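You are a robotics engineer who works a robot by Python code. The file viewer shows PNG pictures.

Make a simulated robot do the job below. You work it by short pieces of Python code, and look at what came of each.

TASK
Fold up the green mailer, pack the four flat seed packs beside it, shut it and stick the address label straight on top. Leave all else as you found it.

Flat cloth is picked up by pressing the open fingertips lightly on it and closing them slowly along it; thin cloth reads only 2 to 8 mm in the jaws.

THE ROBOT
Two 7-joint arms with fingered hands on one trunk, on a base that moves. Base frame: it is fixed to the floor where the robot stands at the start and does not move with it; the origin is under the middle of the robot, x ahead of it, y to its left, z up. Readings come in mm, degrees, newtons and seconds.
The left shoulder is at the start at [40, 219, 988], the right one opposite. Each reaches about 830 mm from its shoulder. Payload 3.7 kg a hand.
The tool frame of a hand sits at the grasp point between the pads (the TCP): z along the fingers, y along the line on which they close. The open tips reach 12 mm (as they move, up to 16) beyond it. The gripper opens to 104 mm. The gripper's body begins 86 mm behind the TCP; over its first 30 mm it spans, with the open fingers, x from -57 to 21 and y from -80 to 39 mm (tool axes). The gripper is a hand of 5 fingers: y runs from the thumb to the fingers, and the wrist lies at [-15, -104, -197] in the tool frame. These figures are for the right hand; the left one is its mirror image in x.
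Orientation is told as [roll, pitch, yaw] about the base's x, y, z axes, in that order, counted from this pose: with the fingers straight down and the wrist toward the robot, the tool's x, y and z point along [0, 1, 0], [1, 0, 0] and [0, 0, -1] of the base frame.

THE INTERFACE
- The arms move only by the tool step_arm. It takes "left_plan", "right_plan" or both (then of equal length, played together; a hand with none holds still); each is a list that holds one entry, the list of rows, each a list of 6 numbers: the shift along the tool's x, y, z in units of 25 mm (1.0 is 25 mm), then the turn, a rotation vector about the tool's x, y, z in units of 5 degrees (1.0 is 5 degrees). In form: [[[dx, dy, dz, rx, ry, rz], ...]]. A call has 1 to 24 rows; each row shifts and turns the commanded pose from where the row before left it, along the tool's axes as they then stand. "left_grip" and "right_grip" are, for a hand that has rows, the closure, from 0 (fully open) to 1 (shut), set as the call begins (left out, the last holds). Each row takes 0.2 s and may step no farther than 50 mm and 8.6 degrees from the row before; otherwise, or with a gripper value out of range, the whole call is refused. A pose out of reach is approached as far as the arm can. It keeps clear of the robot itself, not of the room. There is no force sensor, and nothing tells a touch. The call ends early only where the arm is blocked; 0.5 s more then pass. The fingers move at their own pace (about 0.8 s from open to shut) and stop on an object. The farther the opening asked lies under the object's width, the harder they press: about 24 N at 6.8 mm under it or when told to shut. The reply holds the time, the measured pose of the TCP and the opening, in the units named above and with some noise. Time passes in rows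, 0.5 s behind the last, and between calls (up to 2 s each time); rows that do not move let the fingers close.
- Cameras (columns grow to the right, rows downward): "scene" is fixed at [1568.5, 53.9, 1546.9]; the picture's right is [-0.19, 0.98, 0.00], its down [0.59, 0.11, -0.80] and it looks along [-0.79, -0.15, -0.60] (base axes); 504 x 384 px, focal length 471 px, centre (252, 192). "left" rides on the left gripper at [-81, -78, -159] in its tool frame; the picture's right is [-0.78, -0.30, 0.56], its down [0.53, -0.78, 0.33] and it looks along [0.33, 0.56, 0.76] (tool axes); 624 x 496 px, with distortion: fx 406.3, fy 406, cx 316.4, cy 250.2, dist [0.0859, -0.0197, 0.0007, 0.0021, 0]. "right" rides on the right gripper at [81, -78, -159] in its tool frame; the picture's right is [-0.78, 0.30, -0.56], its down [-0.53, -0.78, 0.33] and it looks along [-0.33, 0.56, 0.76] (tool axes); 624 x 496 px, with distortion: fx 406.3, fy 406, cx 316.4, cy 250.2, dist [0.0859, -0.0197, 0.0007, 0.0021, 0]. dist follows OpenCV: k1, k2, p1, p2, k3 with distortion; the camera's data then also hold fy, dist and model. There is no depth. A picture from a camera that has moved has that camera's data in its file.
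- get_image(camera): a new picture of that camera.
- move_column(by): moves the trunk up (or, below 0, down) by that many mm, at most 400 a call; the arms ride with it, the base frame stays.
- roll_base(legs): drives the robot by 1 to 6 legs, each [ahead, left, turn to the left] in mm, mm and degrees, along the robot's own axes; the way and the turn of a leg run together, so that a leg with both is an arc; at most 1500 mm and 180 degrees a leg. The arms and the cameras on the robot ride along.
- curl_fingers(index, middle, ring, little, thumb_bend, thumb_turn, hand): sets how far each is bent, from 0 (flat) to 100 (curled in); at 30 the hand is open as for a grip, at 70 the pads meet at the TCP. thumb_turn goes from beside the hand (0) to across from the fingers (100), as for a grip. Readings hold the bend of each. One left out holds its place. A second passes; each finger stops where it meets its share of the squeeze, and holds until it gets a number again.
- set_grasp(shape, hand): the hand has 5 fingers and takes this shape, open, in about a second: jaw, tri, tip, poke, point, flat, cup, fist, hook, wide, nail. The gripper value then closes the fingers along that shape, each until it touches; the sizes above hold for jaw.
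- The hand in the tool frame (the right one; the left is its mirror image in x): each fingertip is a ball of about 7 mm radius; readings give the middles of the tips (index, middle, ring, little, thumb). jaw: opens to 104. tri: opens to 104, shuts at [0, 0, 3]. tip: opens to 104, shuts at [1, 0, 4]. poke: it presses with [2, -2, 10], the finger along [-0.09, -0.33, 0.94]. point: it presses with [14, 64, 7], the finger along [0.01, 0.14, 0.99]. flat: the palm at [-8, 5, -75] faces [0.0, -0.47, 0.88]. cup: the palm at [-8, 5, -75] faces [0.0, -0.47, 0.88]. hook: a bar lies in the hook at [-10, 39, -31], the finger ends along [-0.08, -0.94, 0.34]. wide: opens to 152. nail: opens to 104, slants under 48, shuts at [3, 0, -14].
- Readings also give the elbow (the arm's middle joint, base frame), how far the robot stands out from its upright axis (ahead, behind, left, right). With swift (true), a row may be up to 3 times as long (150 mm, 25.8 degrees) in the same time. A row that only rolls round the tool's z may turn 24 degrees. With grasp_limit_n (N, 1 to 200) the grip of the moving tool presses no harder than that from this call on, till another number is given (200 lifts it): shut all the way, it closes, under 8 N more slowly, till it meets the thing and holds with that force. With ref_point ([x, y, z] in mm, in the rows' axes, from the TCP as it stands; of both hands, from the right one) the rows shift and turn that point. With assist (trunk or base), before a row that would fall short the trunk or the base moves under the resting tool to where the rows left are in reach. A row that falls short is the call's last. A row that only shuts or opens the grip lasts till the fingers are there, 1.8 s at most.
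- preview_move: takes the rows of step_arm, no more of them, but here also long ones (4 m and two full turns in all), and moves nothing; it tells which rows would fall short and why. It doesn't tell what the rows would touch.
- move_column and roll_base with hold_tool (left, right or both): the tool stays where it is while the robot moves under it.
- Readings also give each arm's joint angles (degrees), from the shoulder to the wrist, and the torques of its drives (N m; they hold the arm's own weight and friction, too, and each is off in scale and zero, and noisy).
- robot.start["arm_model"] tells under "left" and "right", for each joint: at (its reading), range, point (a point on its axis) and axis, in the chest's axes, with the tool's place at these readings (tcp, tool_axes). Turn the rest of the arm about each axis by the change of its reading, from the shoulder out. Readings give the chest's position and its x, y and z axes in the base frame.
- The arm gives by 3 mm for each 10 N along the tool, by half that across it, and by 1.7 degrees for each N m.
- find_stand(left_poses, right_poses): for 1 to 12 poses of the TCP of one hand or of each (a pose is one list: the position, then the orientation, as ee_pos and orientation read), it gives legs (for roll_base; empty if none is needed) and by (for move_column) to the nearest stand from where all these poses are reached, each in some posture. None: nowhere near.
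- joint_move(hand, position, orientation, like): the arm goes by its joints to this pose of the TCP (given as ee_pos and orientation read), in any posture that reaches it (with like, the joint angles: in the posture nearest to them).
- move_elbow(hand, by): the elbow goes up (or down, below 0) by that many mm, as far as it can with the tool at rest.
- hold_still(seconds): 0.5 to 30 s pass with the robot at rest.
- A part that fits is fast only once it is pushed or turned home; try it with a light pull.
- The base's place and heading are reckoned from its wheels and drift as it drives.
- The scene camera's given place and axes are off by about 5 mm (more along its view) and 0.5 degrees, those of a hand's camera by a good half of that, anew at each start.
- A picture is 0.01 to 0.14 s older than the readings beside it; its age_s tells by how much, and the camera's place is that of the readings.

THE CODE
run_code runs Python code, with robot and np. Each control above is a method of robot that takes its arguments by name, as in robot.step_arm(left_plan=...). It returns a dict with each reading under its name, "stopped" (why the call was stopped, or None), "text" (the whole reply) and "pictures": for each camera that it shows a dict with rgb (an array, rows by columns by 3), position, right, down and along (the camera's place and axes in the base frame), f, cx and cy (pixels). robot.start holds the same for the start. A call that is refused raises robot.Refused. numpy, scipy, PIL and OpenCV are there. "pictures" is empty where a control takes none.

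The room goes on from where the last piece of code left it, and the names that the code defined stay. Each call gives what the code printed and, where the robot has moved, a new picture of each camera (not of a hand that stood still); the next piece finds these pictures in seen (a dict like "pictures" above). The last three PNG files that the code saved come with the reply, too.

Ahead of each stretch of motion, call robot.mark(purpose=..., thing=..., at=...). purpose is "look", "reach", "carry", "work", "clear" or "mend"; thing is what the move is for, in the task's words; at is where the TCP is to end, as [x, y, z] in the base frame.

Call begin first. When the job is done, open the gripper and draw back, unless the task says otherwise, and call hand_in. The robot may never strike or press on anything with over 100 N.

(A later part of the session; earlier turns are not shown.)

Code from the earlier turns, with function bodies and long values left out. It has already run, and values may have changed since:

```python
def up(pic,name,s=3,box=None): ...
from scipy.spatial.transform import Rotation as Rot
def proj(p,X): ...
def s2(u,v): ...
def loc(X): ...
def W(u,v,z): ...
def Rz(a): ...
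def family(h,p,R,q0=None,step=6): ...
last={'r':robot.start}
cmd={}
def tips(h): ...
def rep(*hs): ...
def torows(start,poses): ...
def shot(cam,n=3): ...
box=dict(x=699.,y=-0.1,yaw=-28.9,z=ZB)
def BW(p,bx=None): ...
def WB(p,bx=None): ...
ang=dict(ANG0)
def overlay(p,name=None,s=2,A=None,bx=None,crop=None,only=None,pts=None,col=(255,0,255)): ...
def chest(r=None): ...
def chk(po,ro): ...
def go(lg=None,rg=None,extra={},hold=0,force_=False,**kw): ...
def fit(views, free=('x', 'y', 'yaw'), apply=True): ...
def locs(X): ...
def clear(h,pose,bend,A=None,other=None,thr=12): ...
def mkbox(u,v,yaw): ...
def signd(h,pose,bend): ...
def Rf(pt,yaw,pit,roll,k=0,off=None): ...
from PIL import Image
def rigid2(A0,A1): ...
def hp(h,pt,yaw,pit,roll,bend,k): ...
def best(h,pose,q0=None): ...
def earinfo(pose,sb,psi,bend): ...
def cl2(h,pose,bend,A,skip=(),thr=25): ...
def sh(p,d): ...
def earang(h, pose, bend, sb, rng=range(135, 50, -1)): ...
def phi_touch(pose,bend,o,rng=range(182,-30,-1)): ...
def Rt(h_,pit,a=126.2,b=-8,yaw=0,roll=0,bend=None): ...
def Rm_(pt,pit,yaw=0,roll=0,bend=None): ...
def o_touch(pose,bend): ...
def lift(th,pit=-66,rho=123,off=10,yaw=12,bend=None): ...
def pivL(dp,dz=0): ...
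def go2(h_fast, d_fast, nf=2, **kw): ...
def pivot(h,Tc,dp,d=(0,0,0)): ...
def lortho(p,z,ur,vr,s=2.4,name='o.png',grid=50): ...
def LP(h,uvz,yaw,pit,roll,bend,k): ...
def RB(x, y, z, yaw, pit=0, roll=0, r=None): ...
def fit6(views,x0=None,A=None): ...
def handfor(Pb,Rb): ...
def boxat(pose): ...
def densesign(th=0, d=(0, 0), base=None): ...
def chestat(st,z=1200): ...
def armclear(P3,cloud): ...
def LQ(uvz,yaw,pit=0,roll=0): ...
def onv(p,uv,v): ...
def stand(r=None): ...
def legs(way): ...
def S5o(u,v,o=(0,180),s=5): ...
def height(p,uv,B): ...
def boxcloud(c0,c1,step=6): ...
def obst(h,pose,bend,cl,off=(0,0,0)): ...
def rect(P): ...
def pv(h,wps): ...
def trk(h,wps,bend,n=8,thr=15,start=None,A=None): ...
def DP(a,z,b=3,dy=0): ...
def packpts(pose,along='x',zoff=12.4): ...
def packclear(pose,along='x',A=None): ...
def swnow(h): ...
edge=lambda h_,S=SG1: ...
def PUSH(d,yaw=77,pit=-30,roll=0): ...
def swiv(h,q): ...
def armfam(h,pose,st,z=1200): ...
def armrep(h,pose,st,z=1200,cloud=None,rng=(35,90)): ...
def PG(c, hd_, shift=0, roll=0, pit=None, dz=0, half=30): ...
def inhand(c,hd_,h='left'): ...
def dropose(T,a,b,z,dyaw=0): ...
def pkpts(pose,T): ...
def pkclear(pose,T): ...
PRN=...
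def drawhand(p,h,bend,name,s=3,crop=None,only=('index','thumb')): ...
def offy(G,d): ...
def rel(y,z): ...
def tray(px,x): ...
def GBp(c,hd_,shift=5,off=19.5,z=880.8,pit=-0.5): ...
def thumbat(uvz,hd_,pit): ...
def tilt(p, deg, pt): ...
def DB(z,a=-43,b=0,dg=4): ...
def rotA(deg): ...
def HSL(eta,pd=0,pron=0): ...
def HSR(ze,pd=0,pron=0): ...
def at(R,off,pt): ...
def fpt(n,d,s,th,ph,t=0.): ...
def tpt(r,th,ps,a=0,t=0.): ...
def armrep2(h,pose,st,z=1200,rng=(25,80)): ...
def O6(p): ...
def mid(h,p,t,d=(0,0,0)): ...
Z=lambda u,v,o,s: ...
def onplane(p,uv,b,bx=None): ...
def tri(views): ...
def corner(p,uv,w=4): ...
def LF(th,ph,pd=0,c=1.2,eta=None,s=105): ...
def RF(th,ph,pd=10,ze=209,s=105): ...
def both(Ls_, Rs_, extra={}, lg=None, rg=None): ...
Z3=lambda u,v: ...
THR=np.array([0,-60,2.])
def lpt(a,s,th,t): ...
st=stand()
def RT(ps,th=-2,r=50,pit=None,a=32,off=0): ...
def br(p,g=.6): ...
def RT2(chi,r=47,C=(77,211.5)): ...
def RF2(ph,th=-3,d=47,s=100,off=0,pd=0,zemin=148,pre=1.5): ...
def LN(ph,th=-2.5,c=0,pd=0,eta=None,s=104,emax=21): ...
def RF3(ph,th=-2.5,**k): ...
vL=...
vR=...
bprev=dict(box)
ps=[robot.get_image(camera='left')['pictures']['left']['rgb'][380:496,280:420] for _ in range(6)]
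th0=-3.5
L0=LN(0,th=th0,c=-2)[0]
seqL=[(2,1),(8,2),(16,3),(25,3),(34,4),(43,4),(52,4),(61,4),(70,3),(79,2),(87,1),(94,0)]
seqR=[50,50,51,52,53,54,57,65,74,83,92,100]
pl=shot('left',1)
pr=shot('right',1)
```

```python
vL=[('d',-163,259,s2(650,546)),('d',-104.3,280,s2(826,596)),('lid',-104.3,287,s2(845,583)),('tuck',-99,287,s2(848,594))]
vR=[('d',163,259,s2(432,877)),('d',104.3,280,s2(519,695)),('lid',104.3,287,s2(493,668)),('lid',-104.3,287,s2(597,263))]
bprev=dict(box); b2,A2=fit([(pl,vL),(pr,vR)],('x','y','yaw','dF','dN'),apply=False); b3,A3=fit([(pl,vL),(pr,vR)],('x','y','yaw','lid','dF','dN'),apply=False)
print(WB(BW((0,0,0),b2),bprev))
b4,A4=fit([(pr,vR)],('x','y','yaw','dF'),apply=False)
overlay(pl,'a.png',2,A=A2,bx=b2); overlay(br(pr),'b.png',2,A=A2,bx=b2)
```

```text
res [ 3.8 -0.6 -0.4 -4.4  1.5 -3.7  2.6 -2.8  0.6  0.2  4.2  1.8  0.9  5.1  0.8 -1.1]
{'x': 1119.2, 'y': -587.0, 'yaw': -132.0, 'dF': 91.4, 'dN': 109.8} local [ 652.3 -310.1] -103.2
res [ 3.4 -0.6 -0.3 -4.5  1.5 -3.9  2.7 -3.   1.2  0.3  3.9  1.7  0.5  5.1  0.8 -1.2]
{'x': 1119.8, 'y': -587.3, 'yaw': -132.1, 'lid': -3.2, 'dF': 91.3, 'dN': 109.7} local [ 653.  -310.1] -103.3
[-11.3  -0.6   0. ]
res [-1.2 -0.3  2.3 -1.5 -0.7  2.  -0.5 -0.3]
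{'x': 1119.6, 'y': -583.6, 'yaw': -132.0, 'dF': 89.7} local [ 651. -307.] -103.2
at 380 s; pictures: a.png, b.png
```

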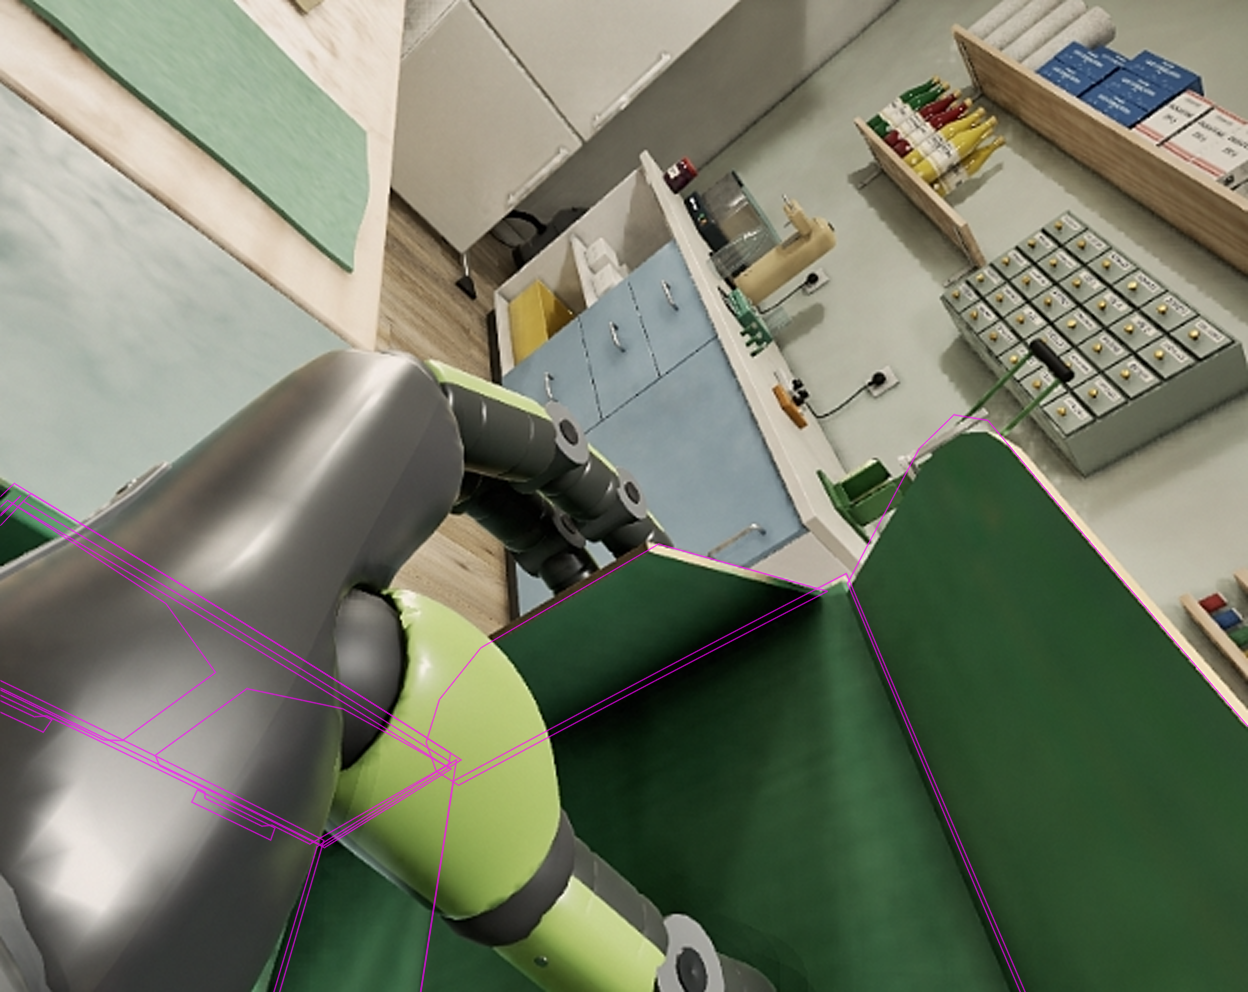

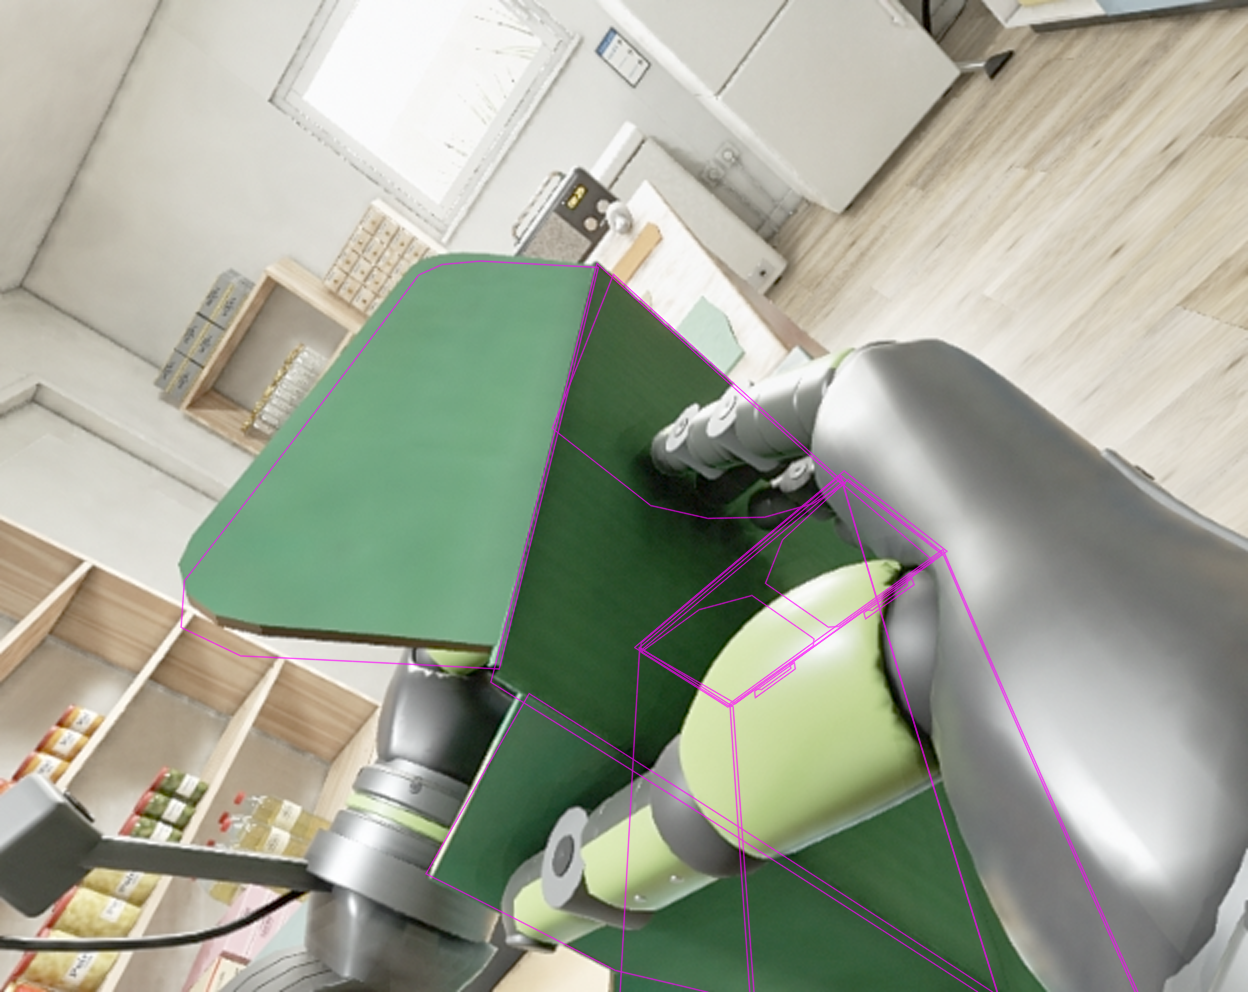

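```python
box.update(b2); ang.update(A2); ang['lid']=-3.5
HP=BW((0,74.7,68.3)); ILc=np.array([-8.1,24.5,3.6])
cL,cR=cmd['left'],cmd['right']; aax=Rz(box['yaw'])@np.array([1.,0,0])
def CLp(D,pd,sq=0,up_=0):
    t=cL[0]+cL[1]@ILc; t2=HP+rotA(D)@(t-HP)+aax*sq+[0,0,up_]; R=rotA(-pd)@cL[1]; return (t2-R@ILc,R)
def CRp(D,sq=0): return (HP+rotA(D)@(cR[0]-HP)-aax*sq,rotA(D)@cR[1])
bL=[57,57,3,3,0,100]; bR=[30]*5+[100]
for D,pd in ((20,6),(35,12),(48,12),(48,20),(48,28)):
    A={**ang,'lid':-3.5+D,'dN':116,'dF':93}; p=CLp(D,pd); q=CRp(D,7)
    print(D,pd,WB(p[0]+p[1]@ILc).round(),clear('left',p,bL,A,thr=12),obst('left',p,bL,PRN),'|',WB(q[0]+q[1]@THR).round(),clear('right',q,bR,A,other=(p,bL),thr=8))
print(armrep2('right',CRp(48,7),st),armrep2('left',CLp(48,20),st))
```

```text
20 6 [-98.  -4. 156.] ['index3~dN 7'] ('palm', 107) | [105.   8. 153.] ['index3~lid 0', 'thumb2~dF -7', 'middle3~other thumb2 23']
35 12 [-98. -24. 133.] ['index3~dN 7'] ('palm', 80) | [105. -12. 133.] ['index3~lid 0', 'thumb2~dF -6']
48 12 [-98. -36. 109.] ['index3~dN 8'] ('palm', 67) | [105. -24. 112.] ['index3~lid 0', 'thumb2~dF -6']
48 20 [-98. -36. 109.] ['index3~dN 8'] ('palm', 63) | [105. -24. 112.] ['index3~lid 0', 'thumb2~dF -6']
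48 28 [-98. -36. 109.] ['index3~dN 8'] ('palm', 62) | [105. -24. 112.] ['index3~lid 0', 'thumb2~dF -6']
(30, 72, [65, 7, -88, 105, 0, -72, 123]) (46, 68, [23, 51, -37, 97, 5, -11, 121])
at 380 s; pictures: none, as the robot has not moved
```

```python
seq=[(1,4),(5,7),(12,7),(20,7),(28,7),(36,7),(43,7),(48,7)]
robot.mark(purpose='work',thing='mailer lid',at=[float(x) for x in CRp(48,7)[0]])
r=both([CLp(D,16*D/48) for D,s_ in seq],[CRp(D,s_) for D,s_ in seq]); ang.update(lid=43,dF=92,dN=115)
rep(); print(WB(tips('left'))[[0,1,4]],WB(tips('right'))[[0,1,4]],last['r']['left_fingertips'],last['r']['right_fingertips'])
pl=shot('left',1); pr=shot('right',1); overlay(br(pl,.75),'a.png',2); overlay(br(pr),'b.png',2)
```

```text
Traceback (most recent call last):
  File "code259", line 3, in <module>
    r=both([CLp(D,16*D/48) for D,s_ in seq],[CRp(D,s_) for D,s_ in seq]); ang.update(lid=43,dF=92,dN=115)
  File "code236", line 4, in both
    ro={'left':torows(cmd['left'],Ls_),'right':torows(cmd['right'],Rs_)}; po={'left':Ls_,'right':Rs_}; n,t=chk(po,ro); assert t==['every row is in reach'],t
                                                                                                                              ^^^^^^^^^^^^^^^^^^^^^^^^^^^^
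AssertionError: ['right hand would fall short: row 5, 6, 7, 8 (row 5: joint 5 at its end (1 is at the shoulder); short by 14.0 mm and 8.0 degrees; another posture of the arm reaches the last pose; with assist the robot looks for a place from which the rows are in reach)']
at 381 s; pictures: scene
```

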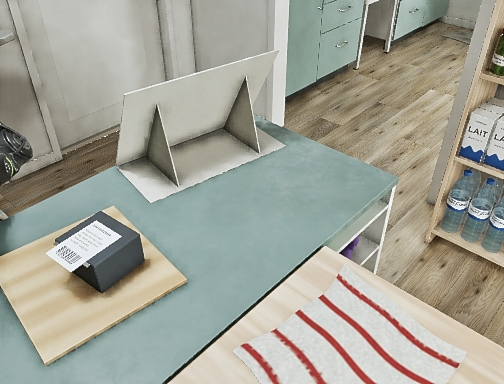

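```python
def fam(h,pose):
    c,Rc=chest(); out=[]
    F=family(h,Rc.T@(pose[0]-c),Rc.T@pose[1],last['r'][h+'_joint angles'],step=12)
    return [(round(swiv(h,q)[0]),[int(x) for x in q]) for q in F]
for D in (0,24,48): print(D,fam('right',CRp(D,7)))
TRc=np.array([-0.6,-58.1,1.4]); TF=np.array([[6,57,3.],[-11,59,4],[-27.6,59.2,-0.2],[-43,57.4,-19.2]])
def CRq(D,sq,k):
    # hand turns only k*D about the lid hinge direction; thumb follows the flap, the foremost finger stays on the lid
    t=cR[0]+cR[1]@TRc; t2=HP+rotA(D)@(t-HP)-aax*sq; n=rotA(D-3.5)@(Rz(box['yaw'])@[0,1.,0]); n0=rotA(-3.5)@(Rz(box['yaw'])@[0,1.,0])
    d0=((cR[0]+TF@cR[1].T-HP)@n0).min(); R0=rotA(k*D)@cR[1]; up_=np.cross(aax,n)
    def pose(g): R=Rot.from_rotvec(up_*np.radians(g)).as_matrix()@R0; return (t2-R@TRc,R)
    g=min(np.arange(-25,25,.25),key=lambda g:abs(((pose(g)[0]+TF@pose(g)[1].T-HP)@n).min()-d0)); return pose(g)
for k in (.3,.5,.7):
    seq=[(1,4),(5,7),(12,7),(20,7),(28,7),(36,7),(43,7),(48,7)]; Ps=[CRq(D,s_,k) for D,s_ in seq]; q=Ps[-1]
    print(k,chk({'right':Ps},{'right':torows(cmd['right'],Ps)})[1],clear('right',q,bR,{**ang,'lid':44.5},thr=8),WB(q[0]+TF@q[1].T).round())
```

```text
0 [(137, [103, 3, -142, 112, 155, 78, 54]), (128, [98, 8, -137, 112, 153, 74, 47]), (120, [93, 13, -131, 112, 150, 71, 41]), (112, [88, 17, -124, 112, 148, 67, 34]), (104, [82, 20, -118, 112, 147, 64, 28]), (96, [76, 23, -111, 112, 146, 60, 22]), (89, [70, 25, -104, 112, 145, 57, 15]), (82, [64, 26, -97, 112, 145, 53, 9]), (75, [57, 26, -90, 112, 145, 50, 3]), (68, [51, 26, -83, 112, 146, 46, -3]), (61, [45, 25, -76, 112, 148, 43, -10]), (54, [40, 23, -69, 112, 150, 40, -17]), (47, [34, 21, -63, 112, 152, 37, -25]), (41, [30, 19, -58, 112, 156, 35, -33]), (35, [25, 16, -53, 112, 160, 33, -42])]
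24 [(92, [78, 16, -104, 112, -10, -63, 166]), (84, [72, 17, -98, 112, -11, -62, 159]), (76, [65, 18, -91, 112, -11, -60, 151]), (69, [59, 18, -84, 112, -12, -59, 144]), (61, [52, 17, -78, 112, -12, -57, 136]), (53, [46, 15, -71, 112, -11, -56, 129]), (46, [40, 13, -65, 112, -11, -55, 121]), (38, [35, 10, -59, 112, -10, -53, 113]), (30, [29, 7, -54, 112, -9, -52, 104]), (22, [24, 3, -48, 112, -8, -51, 96]), (14, [20, -1, -44, 112, -7, -50, 87]), (6, [15, -5, -39, 112, -5, -50, 78]), (-2, [11, -10, -35, 112, -3, -49, 69]), (-10, [8, -16, -31, 112, -2, -49, 60]), (-18, [4, -21, -27, 112, 0, -48, 51])]
48 [(10, [22, -10, -47, 106, 163, 65, -110]), (1, [17, -15, -43, 106, 161, 62, -118]), (-8, [12, -21, -39, 106, 160, 60, -126])]
0.3 ['every row is in reach'] ['ring3~lid -1', 'thumb2~dF -8'] [[  6.  31. 141.]
 [  2.  36. 125.]
 [  3.  44. 110.]
 [ 13.  62.  98.]]
0.5 ['every row is in reach'] ['ring3~lid -0', 'thumb2~dF -8'] [[  2.  22. 143.]
 [ -1.  29. 127.]
 [  0.  40. 114.]
 [ 11.  60. 106.]]
0.7 ['every row is in reach'] ['middle3~lid -1', 'thumb2~dF -7'] [[ -1.  14. 145.]
 [ -4.  23. 131.]
 [ -2.  35. 119.]
 [  8.  58. 115.]]
at 383 s; pictures: scene
```

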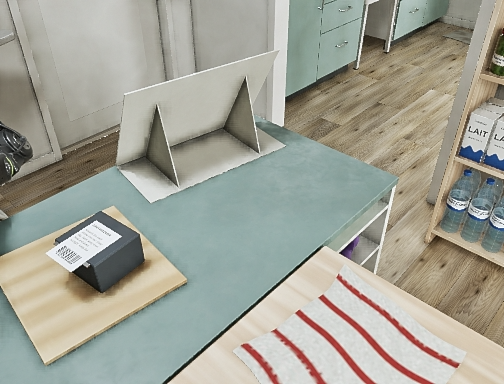

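```python
import inspect
pS=shot('scene',4); pL=shot('left'); pR=shot('right')
overlay(pL,'a.png',s=1.5); overlay(pR,'b.png',s=1.5)
c=proj(pS,BW(np.array([[0,0,100.]])))[0]; print(c)
overlay(pS,'c.png',s=5,crop=(max(0,c[0]-90),c[1]-90,c[0]+90,c[1]+70))
rep(); print(WB(tips('left')),WB(tips('right')))
```

```text
[-74.9 270.4]
left P [1195.4 -557.2 1033.4] err [-1.6 -0.2  0.8] [ 0.1 -0.3 -0.4] gap 81.9 bend [56.0, 57.0, 3.0, 3.0, 0.0, 100.0] 
   q [18.1, 28.7, -17.8, 103.0, 30.7, -19.5, 93.1] elbow [709.9, -688.7, 938.9]
right P [1130.1 -676.5 1034.9] err [-0.4 -1.4  0.7] [ 0.4 -0.1  0.3] gap 99.6 bend [31.0, 30.0, 30.0, 30.0, 32.0, 97.0] 
   q [63.9, 27.0, -97.4, 114.0, 144.9, 54.4, 9.2] elbow [1288.6, -1128.6, 1067.8]
t 380.0 chest [837.4, -1059.7, 1197.4] base [837.5, -1062.5, 40.5]
[[ -97.    30.2  178.3]
 [ -96.3   31.1  158.2]
 [-152.7  -20.   137.9]
 [-127.9  -23.7  118.4]
 [  -5.2   59.   169.7]] [[  5.3  89.2 177.7]
 [  3.3  88.2 160.3]
 [  5.1  92.4 144.2]
 [ 14.4 108.9 128.6]
 [111.6  43.  170.8]]
at 387 s; pictures: a.png, b.png, c.png
```

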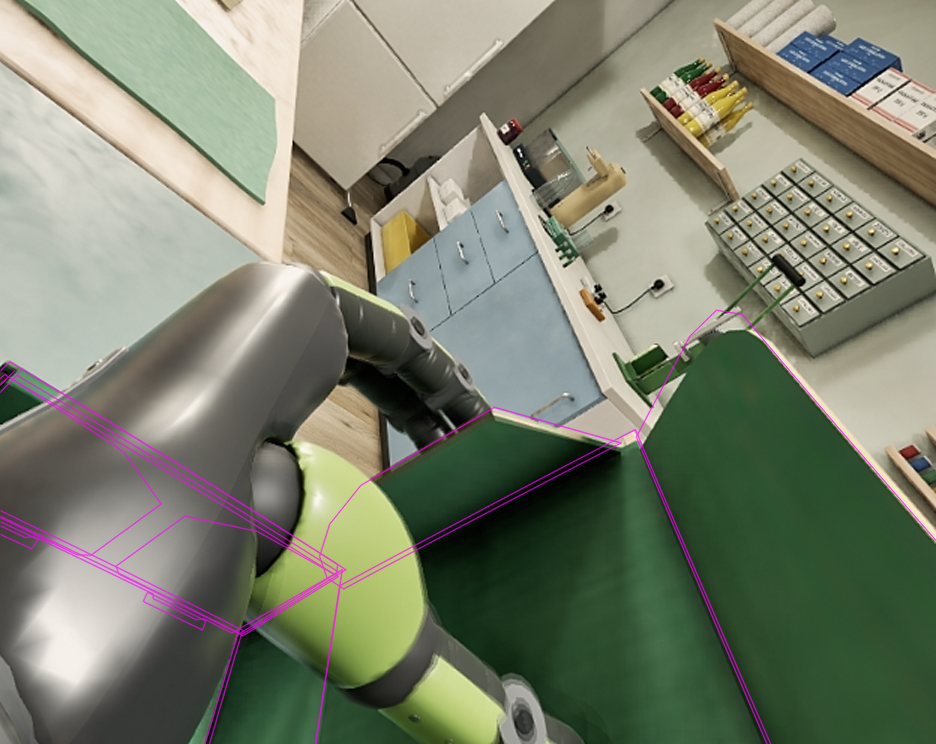

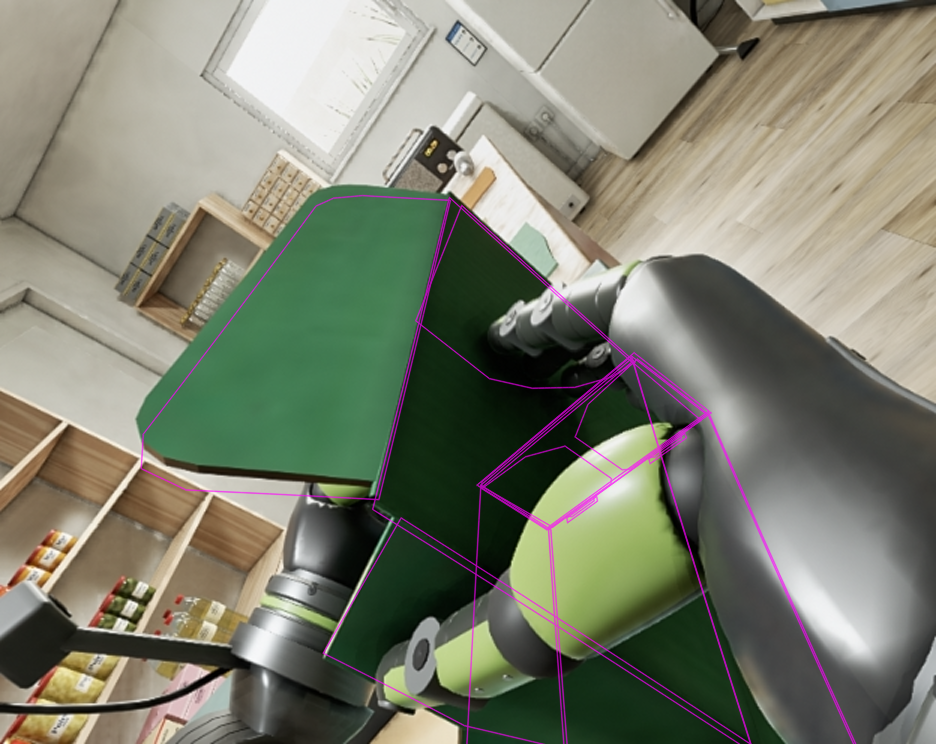

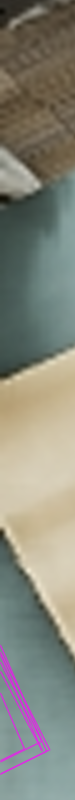

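```python
print(ILc,TRc,TF,WB(HP),aax)
print(WB(cL[0]),WB(cR[0])); print(Rz(box['yaw']).T@cL[1]); print(Rz(box['yaw']).T@cR[1])
```

```text
[-8.1 24.5  3.6] [ -0.6 -58.1   1.4] [[  6.   57.    3. ]
 [-11.   59.    4. ]
 [-27.6  59.2  -0.2]
 [-43.   57.4 -19.2]] [-0.  74.7 68.3] [-0.7 -0.7  0. ]
[-74.4  37.7 169.3] [ 57.8  67.4 170.9]
[[ 0.  -0.9 -0.4]
 [ 0.  -0.4  0.9]
 [-1.   0.   0. ]]
[[ 0.  -0.9 -0.4]
 [ 0.   0.4 -0.9]
 [ 1.   0.   0. ]]
at 387 s; pictures: none, as the robot has not moved
```

```python
seq=[(1,4),(5,7),(12,7),(20,7),(28,7),(36,7),(43,7),(48,7)]
bl=last['r']['left_bend']; brr=last['r']['right_bend']
for D,s_ in seq:
    A={**ang,'lid':-3.5+D,'dF':95}
    l=CLp(D,16*D/48); r_=CRq(D,s_,.5)
    print(D,clear('left',l,bl,A,(r_,brr),thr=6),clear('right',r_,brr,A,thr=6), WB(l[0]+l[1]@ILc),WB(r_[0]+r_[1]@TRc))
Ls_=[CLp(D,16*D/48) for D,s_ in seq]; Rs_=[CRq(D,s_,.5) for D,s_ in seq]
print(chk({'left':Ls_,'right':Rs_},{'left':torows(cmd['left'],Ls_),'right':torows(cmd['right'],Rs_)}))
```

```text
1 ['middle3~dN 1', 'thumb2~other index3 17'] ['index3~lid -0', 'thumb2~dF -5'] [-98.3  29.2 176.6] [106.1  40.3 169.7]
5 ['middle3~dN 2', 'thumb2~other index3 18'] ['middle3~lid -0', 'thumb2~dF -7'] [-98.3  21.8 173.2] [103.1  33.3 167. ]
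12 ['middle3~dN 3', 'thumb2~other middle3 20'] ['middle3~lid -0', 'thumb2~dF -7'] [-98.3   9.4 166. ] [103.1  21.6 161.3]
20 ['index3~dN 3', 'thumb2~other middle3 22'] ['middle3~lid -0', 'thumb2~dF -7'] [-98.3  -3.6 155.9] [103.1   9.2 153. ]
28 ['index3~dN 3', 'thumb2~other middle3 26'] ['middle3~lid -0', 'thumb2~dF -7'] [-98.3 -15.  144.2] [103.1  -1.9 143. ]
36 ['index3~dN 4'] ['ring3~lid 0', 'thumb2~dF -7'] [-98.3 -24.7 130.9] [103.1 -11.6 131.6]
43 ['index3~dN 4'] ['ring3~lid 0', 'thumb2~dF -7'] [-98.3 -31.6 118.4] [103.1 -18.7 120.6]
48 ['index3~dN 4'] ['ring3~lid -0', 'thumb2~dF -7'] [-98.3 -35.6 108.9] [103.1 -22.9 112.3]
(8, ['every row is in reach'])
at 389 s; pictures: scene
```

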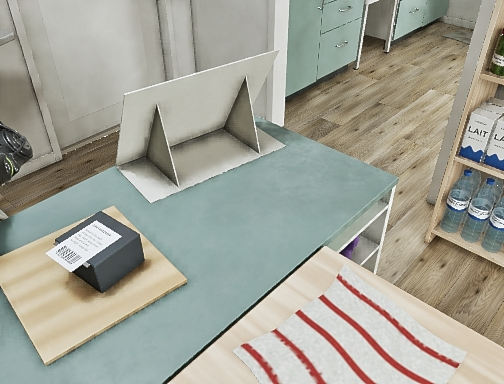

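```python
robot.mark(purpose='work',thing='lid of the green mailer',at=[float(x) for x in Rs_[-1][0]])
r=both(Ls_,Rs_)
print(r.get('stopped')); rep(); print(WB(tips('left')),WB(tips('right')))
pL=shot('left'); pR=shot('right')
A={**ang,'lid':44.5,'dF':95}
overlay(pL,'a.png',s=1.5,A=A); overlay(pR,'b.png',s=1.5,A=A)
```

```text
None
left P [1144.3 -510.2  963.8] err [-1.3  0.5  1.2] [ 0.1 -0.1 -0. ] gap 83.6 bend [56.0, 57.0, 3.0, 2.0, 0.0, 100.0] 
   q [16.5, 44.1, -24.4, 97.9, 35.8, -12.2, 86.8] elbow [647.6, -653.3, 978.8]
right P [1087.  -631.   989.7] err [ 1.1 -2.8  0.4] [ 0.1 -0.3 -0.4] gap 91.1 bend [35.0, 30.0, 30.0, 30.0, 38.0, 97.0] 
   q [69.7, 11.3, -104.0, 106.9, 160.0, 69.2, -14.8] elbow [1258.4, -1045.7, 1085.3]
t 392.4 chest [836.4, -1060.9, 1197.3] base [837.5, -1062.5, 40.5]
[[ -99.7  -39.   107.1]
 [ -96.9  -41.5   90.6]
 [-153.   -96.7   85.2]
 [-128.8 -105.9   66.4]
 [  -5.8   -8.9   92.4]] [[  7.   22.1 141.3]
 [  0.1  32.5 127.6]
 [  1.9  42.8 114.5]
 [ 12.3  63.6 106.6]
 [103.7 -20.3 113.3]]
at 394 s; pictures: scene, right, left, a.png, b.png
```

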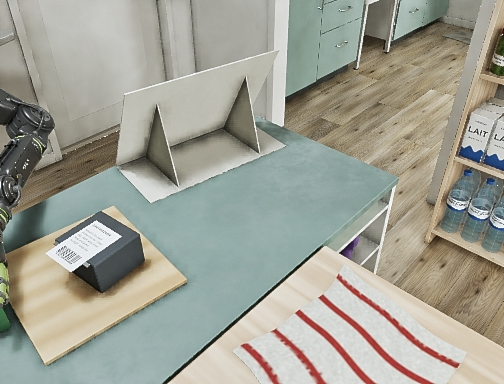

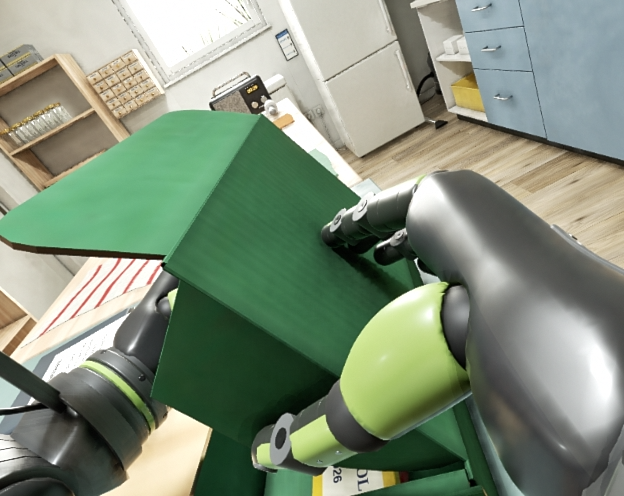

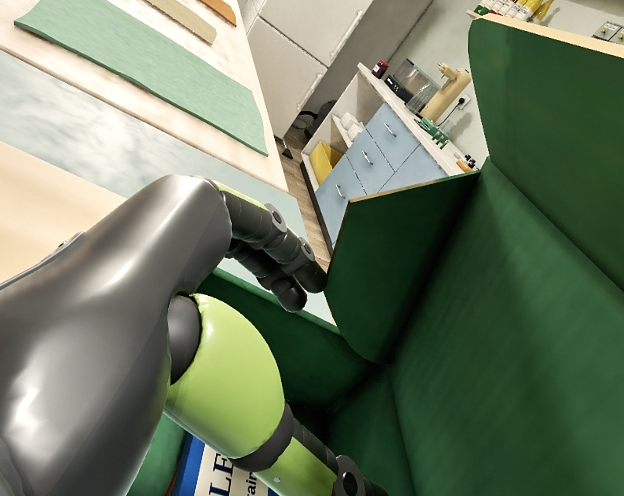

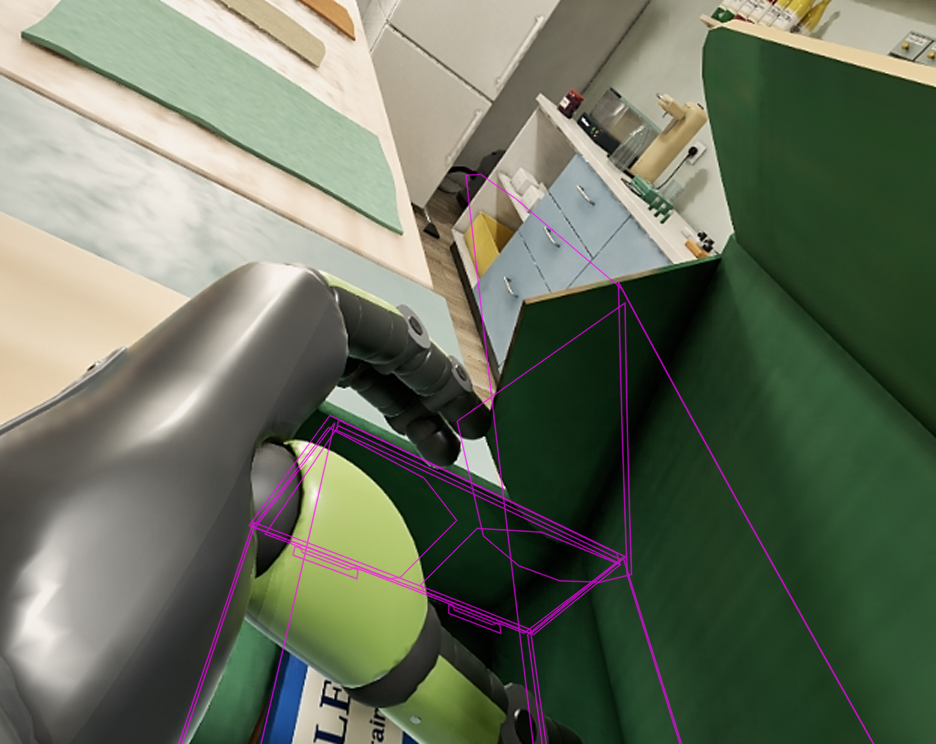

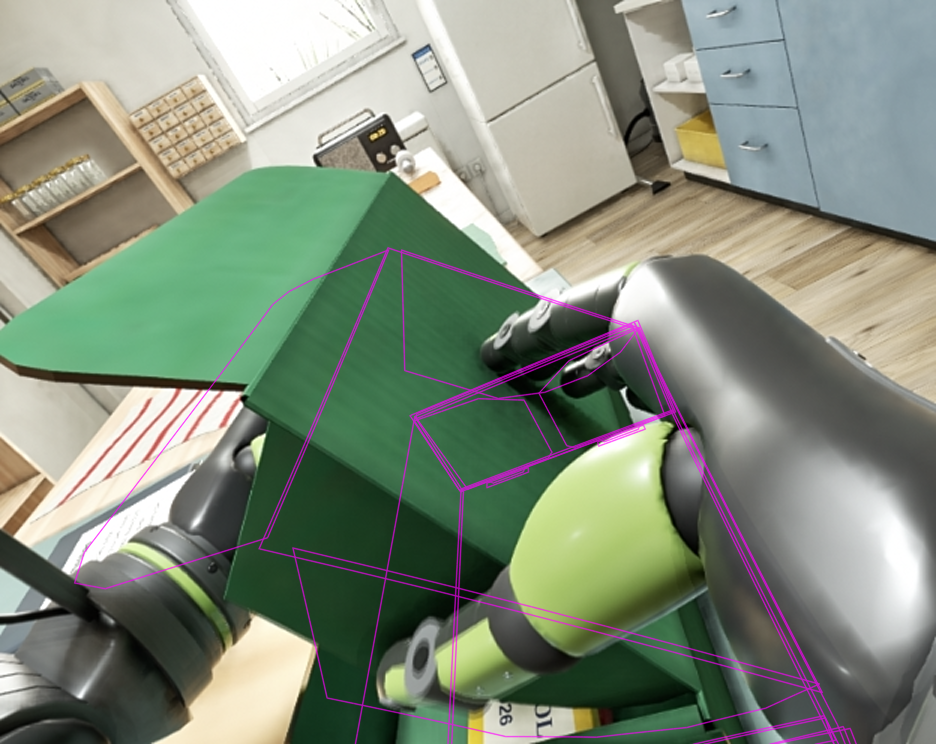

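```python
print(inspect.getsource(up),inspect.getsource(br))
up(br(pL,.6),'a.png',3,(200,130,540,440)); up(br(pR,.6),'b.png',3,(140,240,520,496)); up(br(pL,.7),'c.png',1.6,(0,0,624,496))
```

```text
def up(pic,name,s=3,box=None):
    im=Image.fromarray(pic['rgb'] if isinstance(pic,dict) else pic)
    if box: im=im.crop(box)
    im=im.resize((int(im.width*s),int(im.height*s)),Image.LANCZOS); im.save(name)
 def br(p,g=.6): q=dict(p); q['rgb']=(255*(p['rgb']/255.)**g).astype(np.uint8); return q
at 394 s; pictures: a.png, b.png, c.png
```

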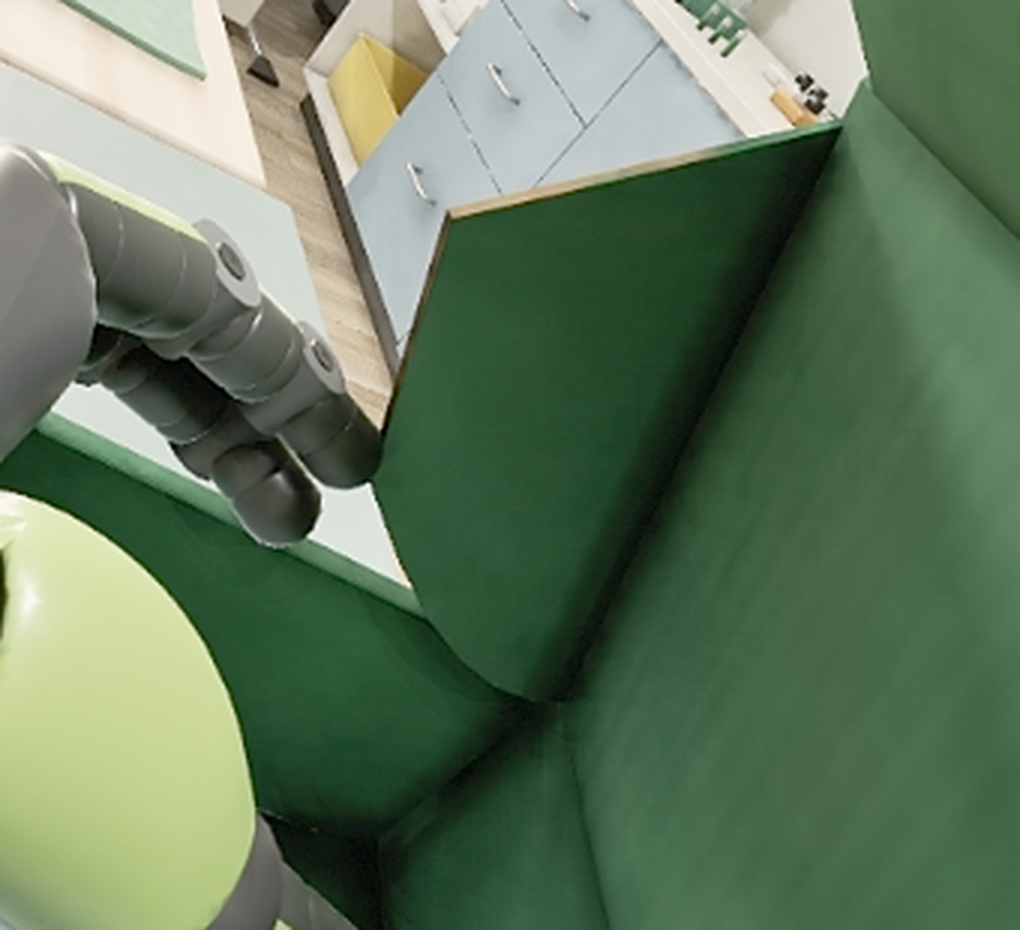

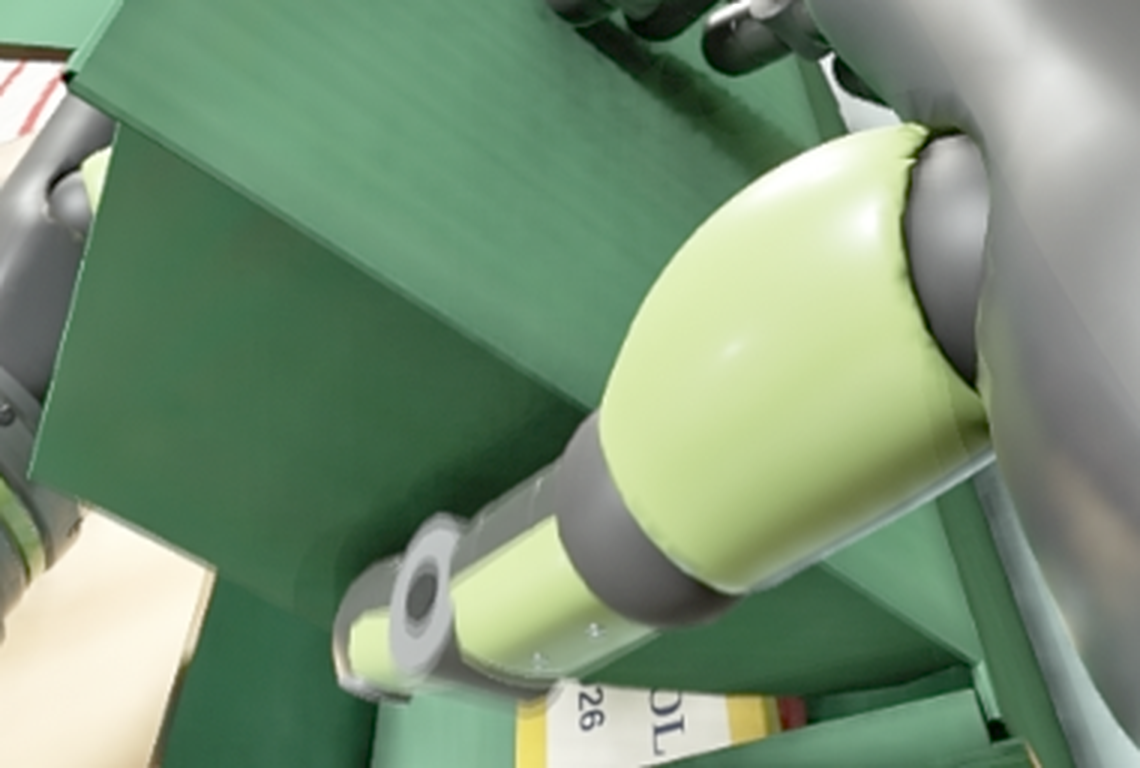

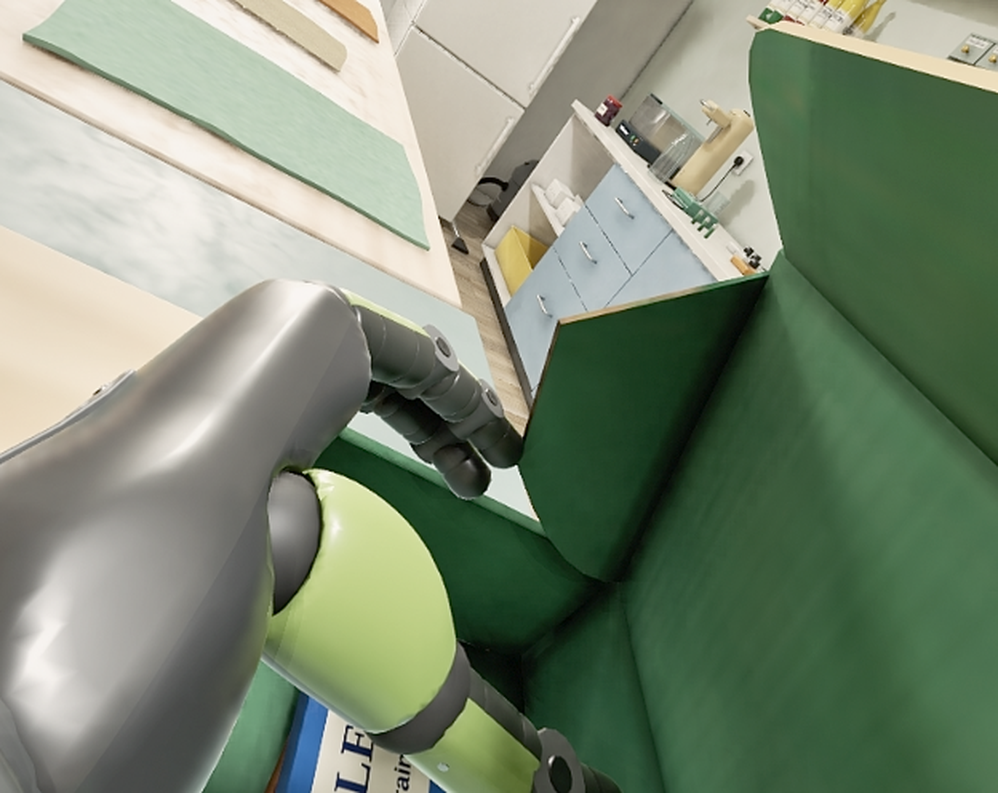

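```python
vL=[('d',-163,259,(349.3,200.3)),('d',-104.3,280,(479.7,170.3)),('lid',-104.3,287,(487,156.3)),('lid',-104.3,143,(390.3,363))]
vR=[('lid',104.3,287,(163.7,265.7)),('d',104.3,280,(179.7,280.3)),('d',163,259,(149.7,398.7)),('lid',104.3,143,(464.7,460.3)),('o',184.3,74.5,(483,487)),('lid',-104.3,287,(261,114))]
b1,A1=fit([(pL,vL),(pR,vR)],('x','y','yaw','lid','dN','dF'),apply=False)
b2,A2=fit([(pL,vL),(pR,vR)],('x','y','z','yaw','lid','dN','dF'),apply=False)
print(WB([b1['x'],b1['y'],b1['z']]))
overlay(br(pL),'a.png',s=1.6,A=A1,bx=b1); overlay(br(pR),'b.png',s=1.6,A=A1,bx=b1)
```

```text
res [ 2.9 -1.2  0.6 -3.3  0.1 -3.6  0.5 -1.8 -1.5  2.9  2.1  0.2  3.2  0.9  2.8  0.2 -4.5  0.5  1.8  0.2]
{'x': 1105.6, 'y': -563.2, 'yaw': -133.6, 'lid': 23.7, 'dN': 102.7, 'dF': 91.2} local [ 628.9 -295.8] -104.8
res [ 3.  -1.2  0.4 -2.8 -0.1 -3.1  0.4 -1.6 -1.1  3.   2.4  0.3  3.2  0.9  2.2  0.3 -5.2  0.6  2.3  0.2]
{'x': 1105.8, 'y': -562.9, 'z': 863.0, 'yaw': -133.8, 'lid': 383.6, 'dN': 102.6, 'dF': 91.0} local [ 628.9 -295.5] -105.0
[ -8.6 -26.    0. ]
at 394 s; pictures: a.png, b.png
```

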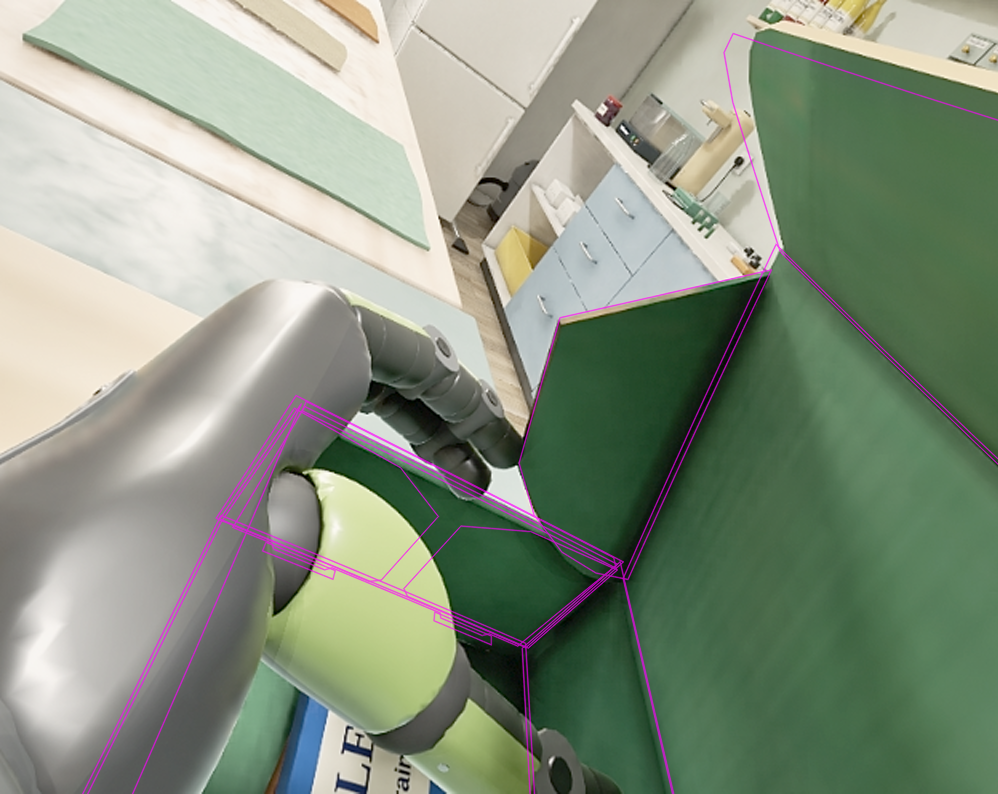

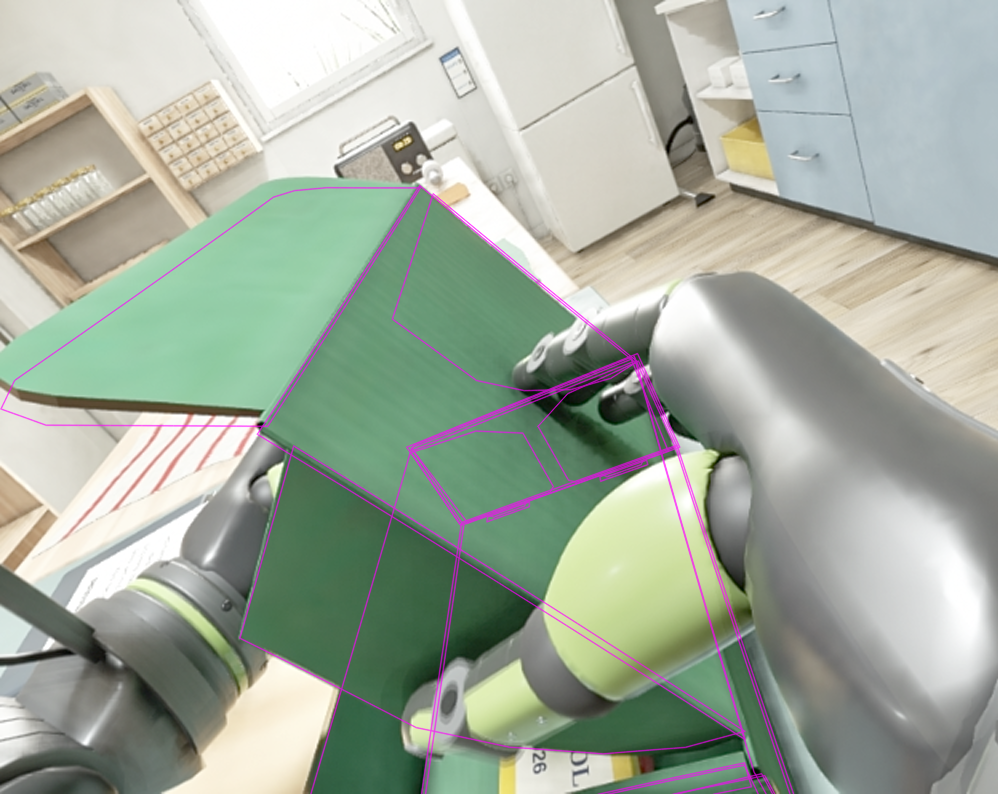

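```python
box.update(b1); ang.update(A1); ang['tuck']=35
HP=BW([0,74.7,68.3]); aax=Rz(box['yaw'])@np.array([1.,0,0])
def sd(P,th=None):
    th=np.radians(ang['lid'] if th is None else th); Q=WB(P)-[0,74.7,68.3]; return np.c_[Q[:,0],Q[:,1:]@[-np.sin(th),np.cos(th)],Q[:,1:]@[-np.cos(th),-np.sin(th)]]
print(sd(tips('left')),sd(tips('right')))
print(WB(np.array([W(538,-340,870),W(561,-221,870)])))
print([(j['range']) for j in robot.start['arm_model']['right']['joints']] if 'joints' in robot.start['arm_model']['right'] else robot.start['arm_model']['right'])
bL,AL=fit([(pL,vL)],('x','y','lid','dN'),apply=False); print(WB([bL['x'],bL['y'],bL['z']]))
bR,AR=fit([(pR,vR)],('x','y','yaw','lid','dF'),apply=False); print(WB([bR['x'],bR['y'],bR['z']]))
overlay(br(pL),'a.png',s=4,A=AL,bx=bL,pts=tips('left'),crop=(250,180,440,390))
overlay(br(pR),'b.png',s=2,A=AR,bx=bR,pts=tips('right'))
print(last['r']['left_fingertips'],last['r']['right_fingertips'])
```

```text
[[ -90.7   71.8   67. ]
 [ -87.9   57.6   75.9]
 [-142.4   75.5  130. ]
 [-118.    61.8  145.4]
 [   2.3   45.2   42.9]] [[ 14.3  77.3  -5.4]
 [  7.1  60.7  -9.2]
 [  8.5  44.6 -13.4]
 [ 18.4  28.8 -29.6]
 [112.   67.7  42.2]]
[[ 66.  -76.5   6.7]
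 [-54.9 -84.8   6.7]]
{'at': [125.32, 35.32, -61.65, 130.17, -72.57, 111.47, -82.11], 'range': [[-66.0, 170.0], [-23.0, 147.0], [-147.0, 147.0], [2.0, 144.0], [-164.0, 164.0], [-115.0, 115.0], [-172.0, 172.0]], 'point': [[39.0, -151.0, 0.6], [39.0, -219.5, 0.6], [102.3, -274.5, 45.5], [252.8, -388.6, 164.0], [234.6, -301.8, 200.3], [170.4, -118.3, 243.4], [203.5, -118.2, 199.5]], 'axis': [[0.0, -1.0, -0.0003], [0.579, 0.0003, -0.8153], [0.6652, -0.5783, 0.4722], [-0.7334, -0.3876, 0.5585], [-0.3222, 0.9216, 0.2165], [-0.7908, -0.1363, -0.5967], [0.6022, 0.0009, -0.7983]], 'slides': [False, False, False, False, False, False, False], 'tcp': [274.9, -103.1, 46.2], 'tool_axes': [[0.0003, 1.0, 0.0013], [1.0, -0.0003, 0.0005], [0.0005, 0.0013, -1.0]], '_a': array([[ 0. , -1. , -0. ],
       [ 0.6,  0. , -0.8],
       [ 0.7, -0.6,  0.5],
       [-0.7, -0.4,  0.6],
       [-0.3,  0.9,  0.2],
       [-0.8, -0.1, -0.6],
       [ 0.6,  0. , -0.8]]), '_p': array([[  39. , -151. ,    0.6],
       [  39. , -219.5,    0.6],
       [ 102.3, -274.5,   45.5],
       [ 252.8, -388.6,  164. ],
       [ 234.6, -301.8,  200.3],
       [ 170.4, -118.3,  243.4],
       [ 203.5, -118.2,  199.5]]), '_K': array([[[ 0. ,  0. , -1. ],
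        [-0. ,  0. , -0. ],
        [ 1. ,  0. ,  0. ]],

       [[ 0. ,  0.8,  0. ],
        [-0.8,  0. , -0.6],
        [-0. ,  0.6,  0. ]],

       [[ 0. , -0.5, -0.6],
        [ 0.5,  0. , -0.7],
        [ 0.6,  0.7,  0. ]],

       [[ 0. , -0.6, -0.4],
        [ 0.6,  0. ,  0.7],
        [ 0.4, -0.7,  0. ]],

       [[ 0. , -0.2,  0.9],
        [ 0.2,  0. ,  0.3],
        [-0.9, -0.3,  0. ]],

       [[ 0. ,  0.6, -0.1],
        [-0.6,  0. ,  0.8],
        [ 0.1, -0.8,  0. ]],

       [[ 0. ,  0.8,  0. ],
        [-0.8,  0. , -0.6],
        [-0. ,  0.6,  0. ]]]), '_K2': array([[[-1. ,  0. ,  0. ],
        [ 0. , -0. ,  0. ],
        [ 0. ,  0. , -1. ]],

       [[-0.7,  0. , -0.5],
        [ 0. , -1. , -0. ],
        [-0.5, -0. , -0.3]],

       [[-0.6, -0.4,  0.3],
        [-0.4, -0.7, -0.3],
        [ 0.3, -0.3, -0.8]],

       [[-0.5,  0.3, -0.4],
        [ 0.3, -0.8, -0.2],
        [-0.4, -0.2, -0.7]],

       [[-0.9, -0.3, -0.1],
        [-0.3, -0.2,  0.2],
        [-0.1,  0.2, -1. ]],

       [[-0.4,  0.1,  0.5],
        [ 0.1, -1. ,  0.1],
        [ 0.5,  0.1, -0.6]],

       [[-0.6,  0. , -0.5],
        [ 0. , -1. , -0. ],
        [-0.5, -0. , -0.4]]])}
res [ 0.2 -0.1  0.4 -1.2 -0.1 -1.7  1.7  1.4]
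{'x': 1104.3, 'y': -565.2, 'lid': 24.2, 'dN': 100.5} local [ 628.7 -298.2] -104.8
[2.4 0.4 0. ]
res [-1.1  1.1  2.5 -1.4  1.1  0.5  1.1  0.3 -6.1  0.4 -0.2  0.3]
{'x': 1103.9, 'y': -562.4, 'yaw': -133.1, 'lid': 23.0, 'dF': 91.3} local [ 627.1 -295.9] -104.3
[ 0.6 -1.7  0. ]
[[-4.6, 26.8, 3.3], [12.0, 23.4, 4.1], [32.5, 95.4, -20.5], [53.0, 74.8, -33.7], [1.0, -72.4, -4.4]] [[5.4, 51.7, 4.6], [-11.5, 59.2, 4.4], [-27.6, 59.2, -0.2], [-43.1, 57.4, -19.2], [0.1, -57.3, 1.2]]
at 394 s; pictures: a.png, b.png
```

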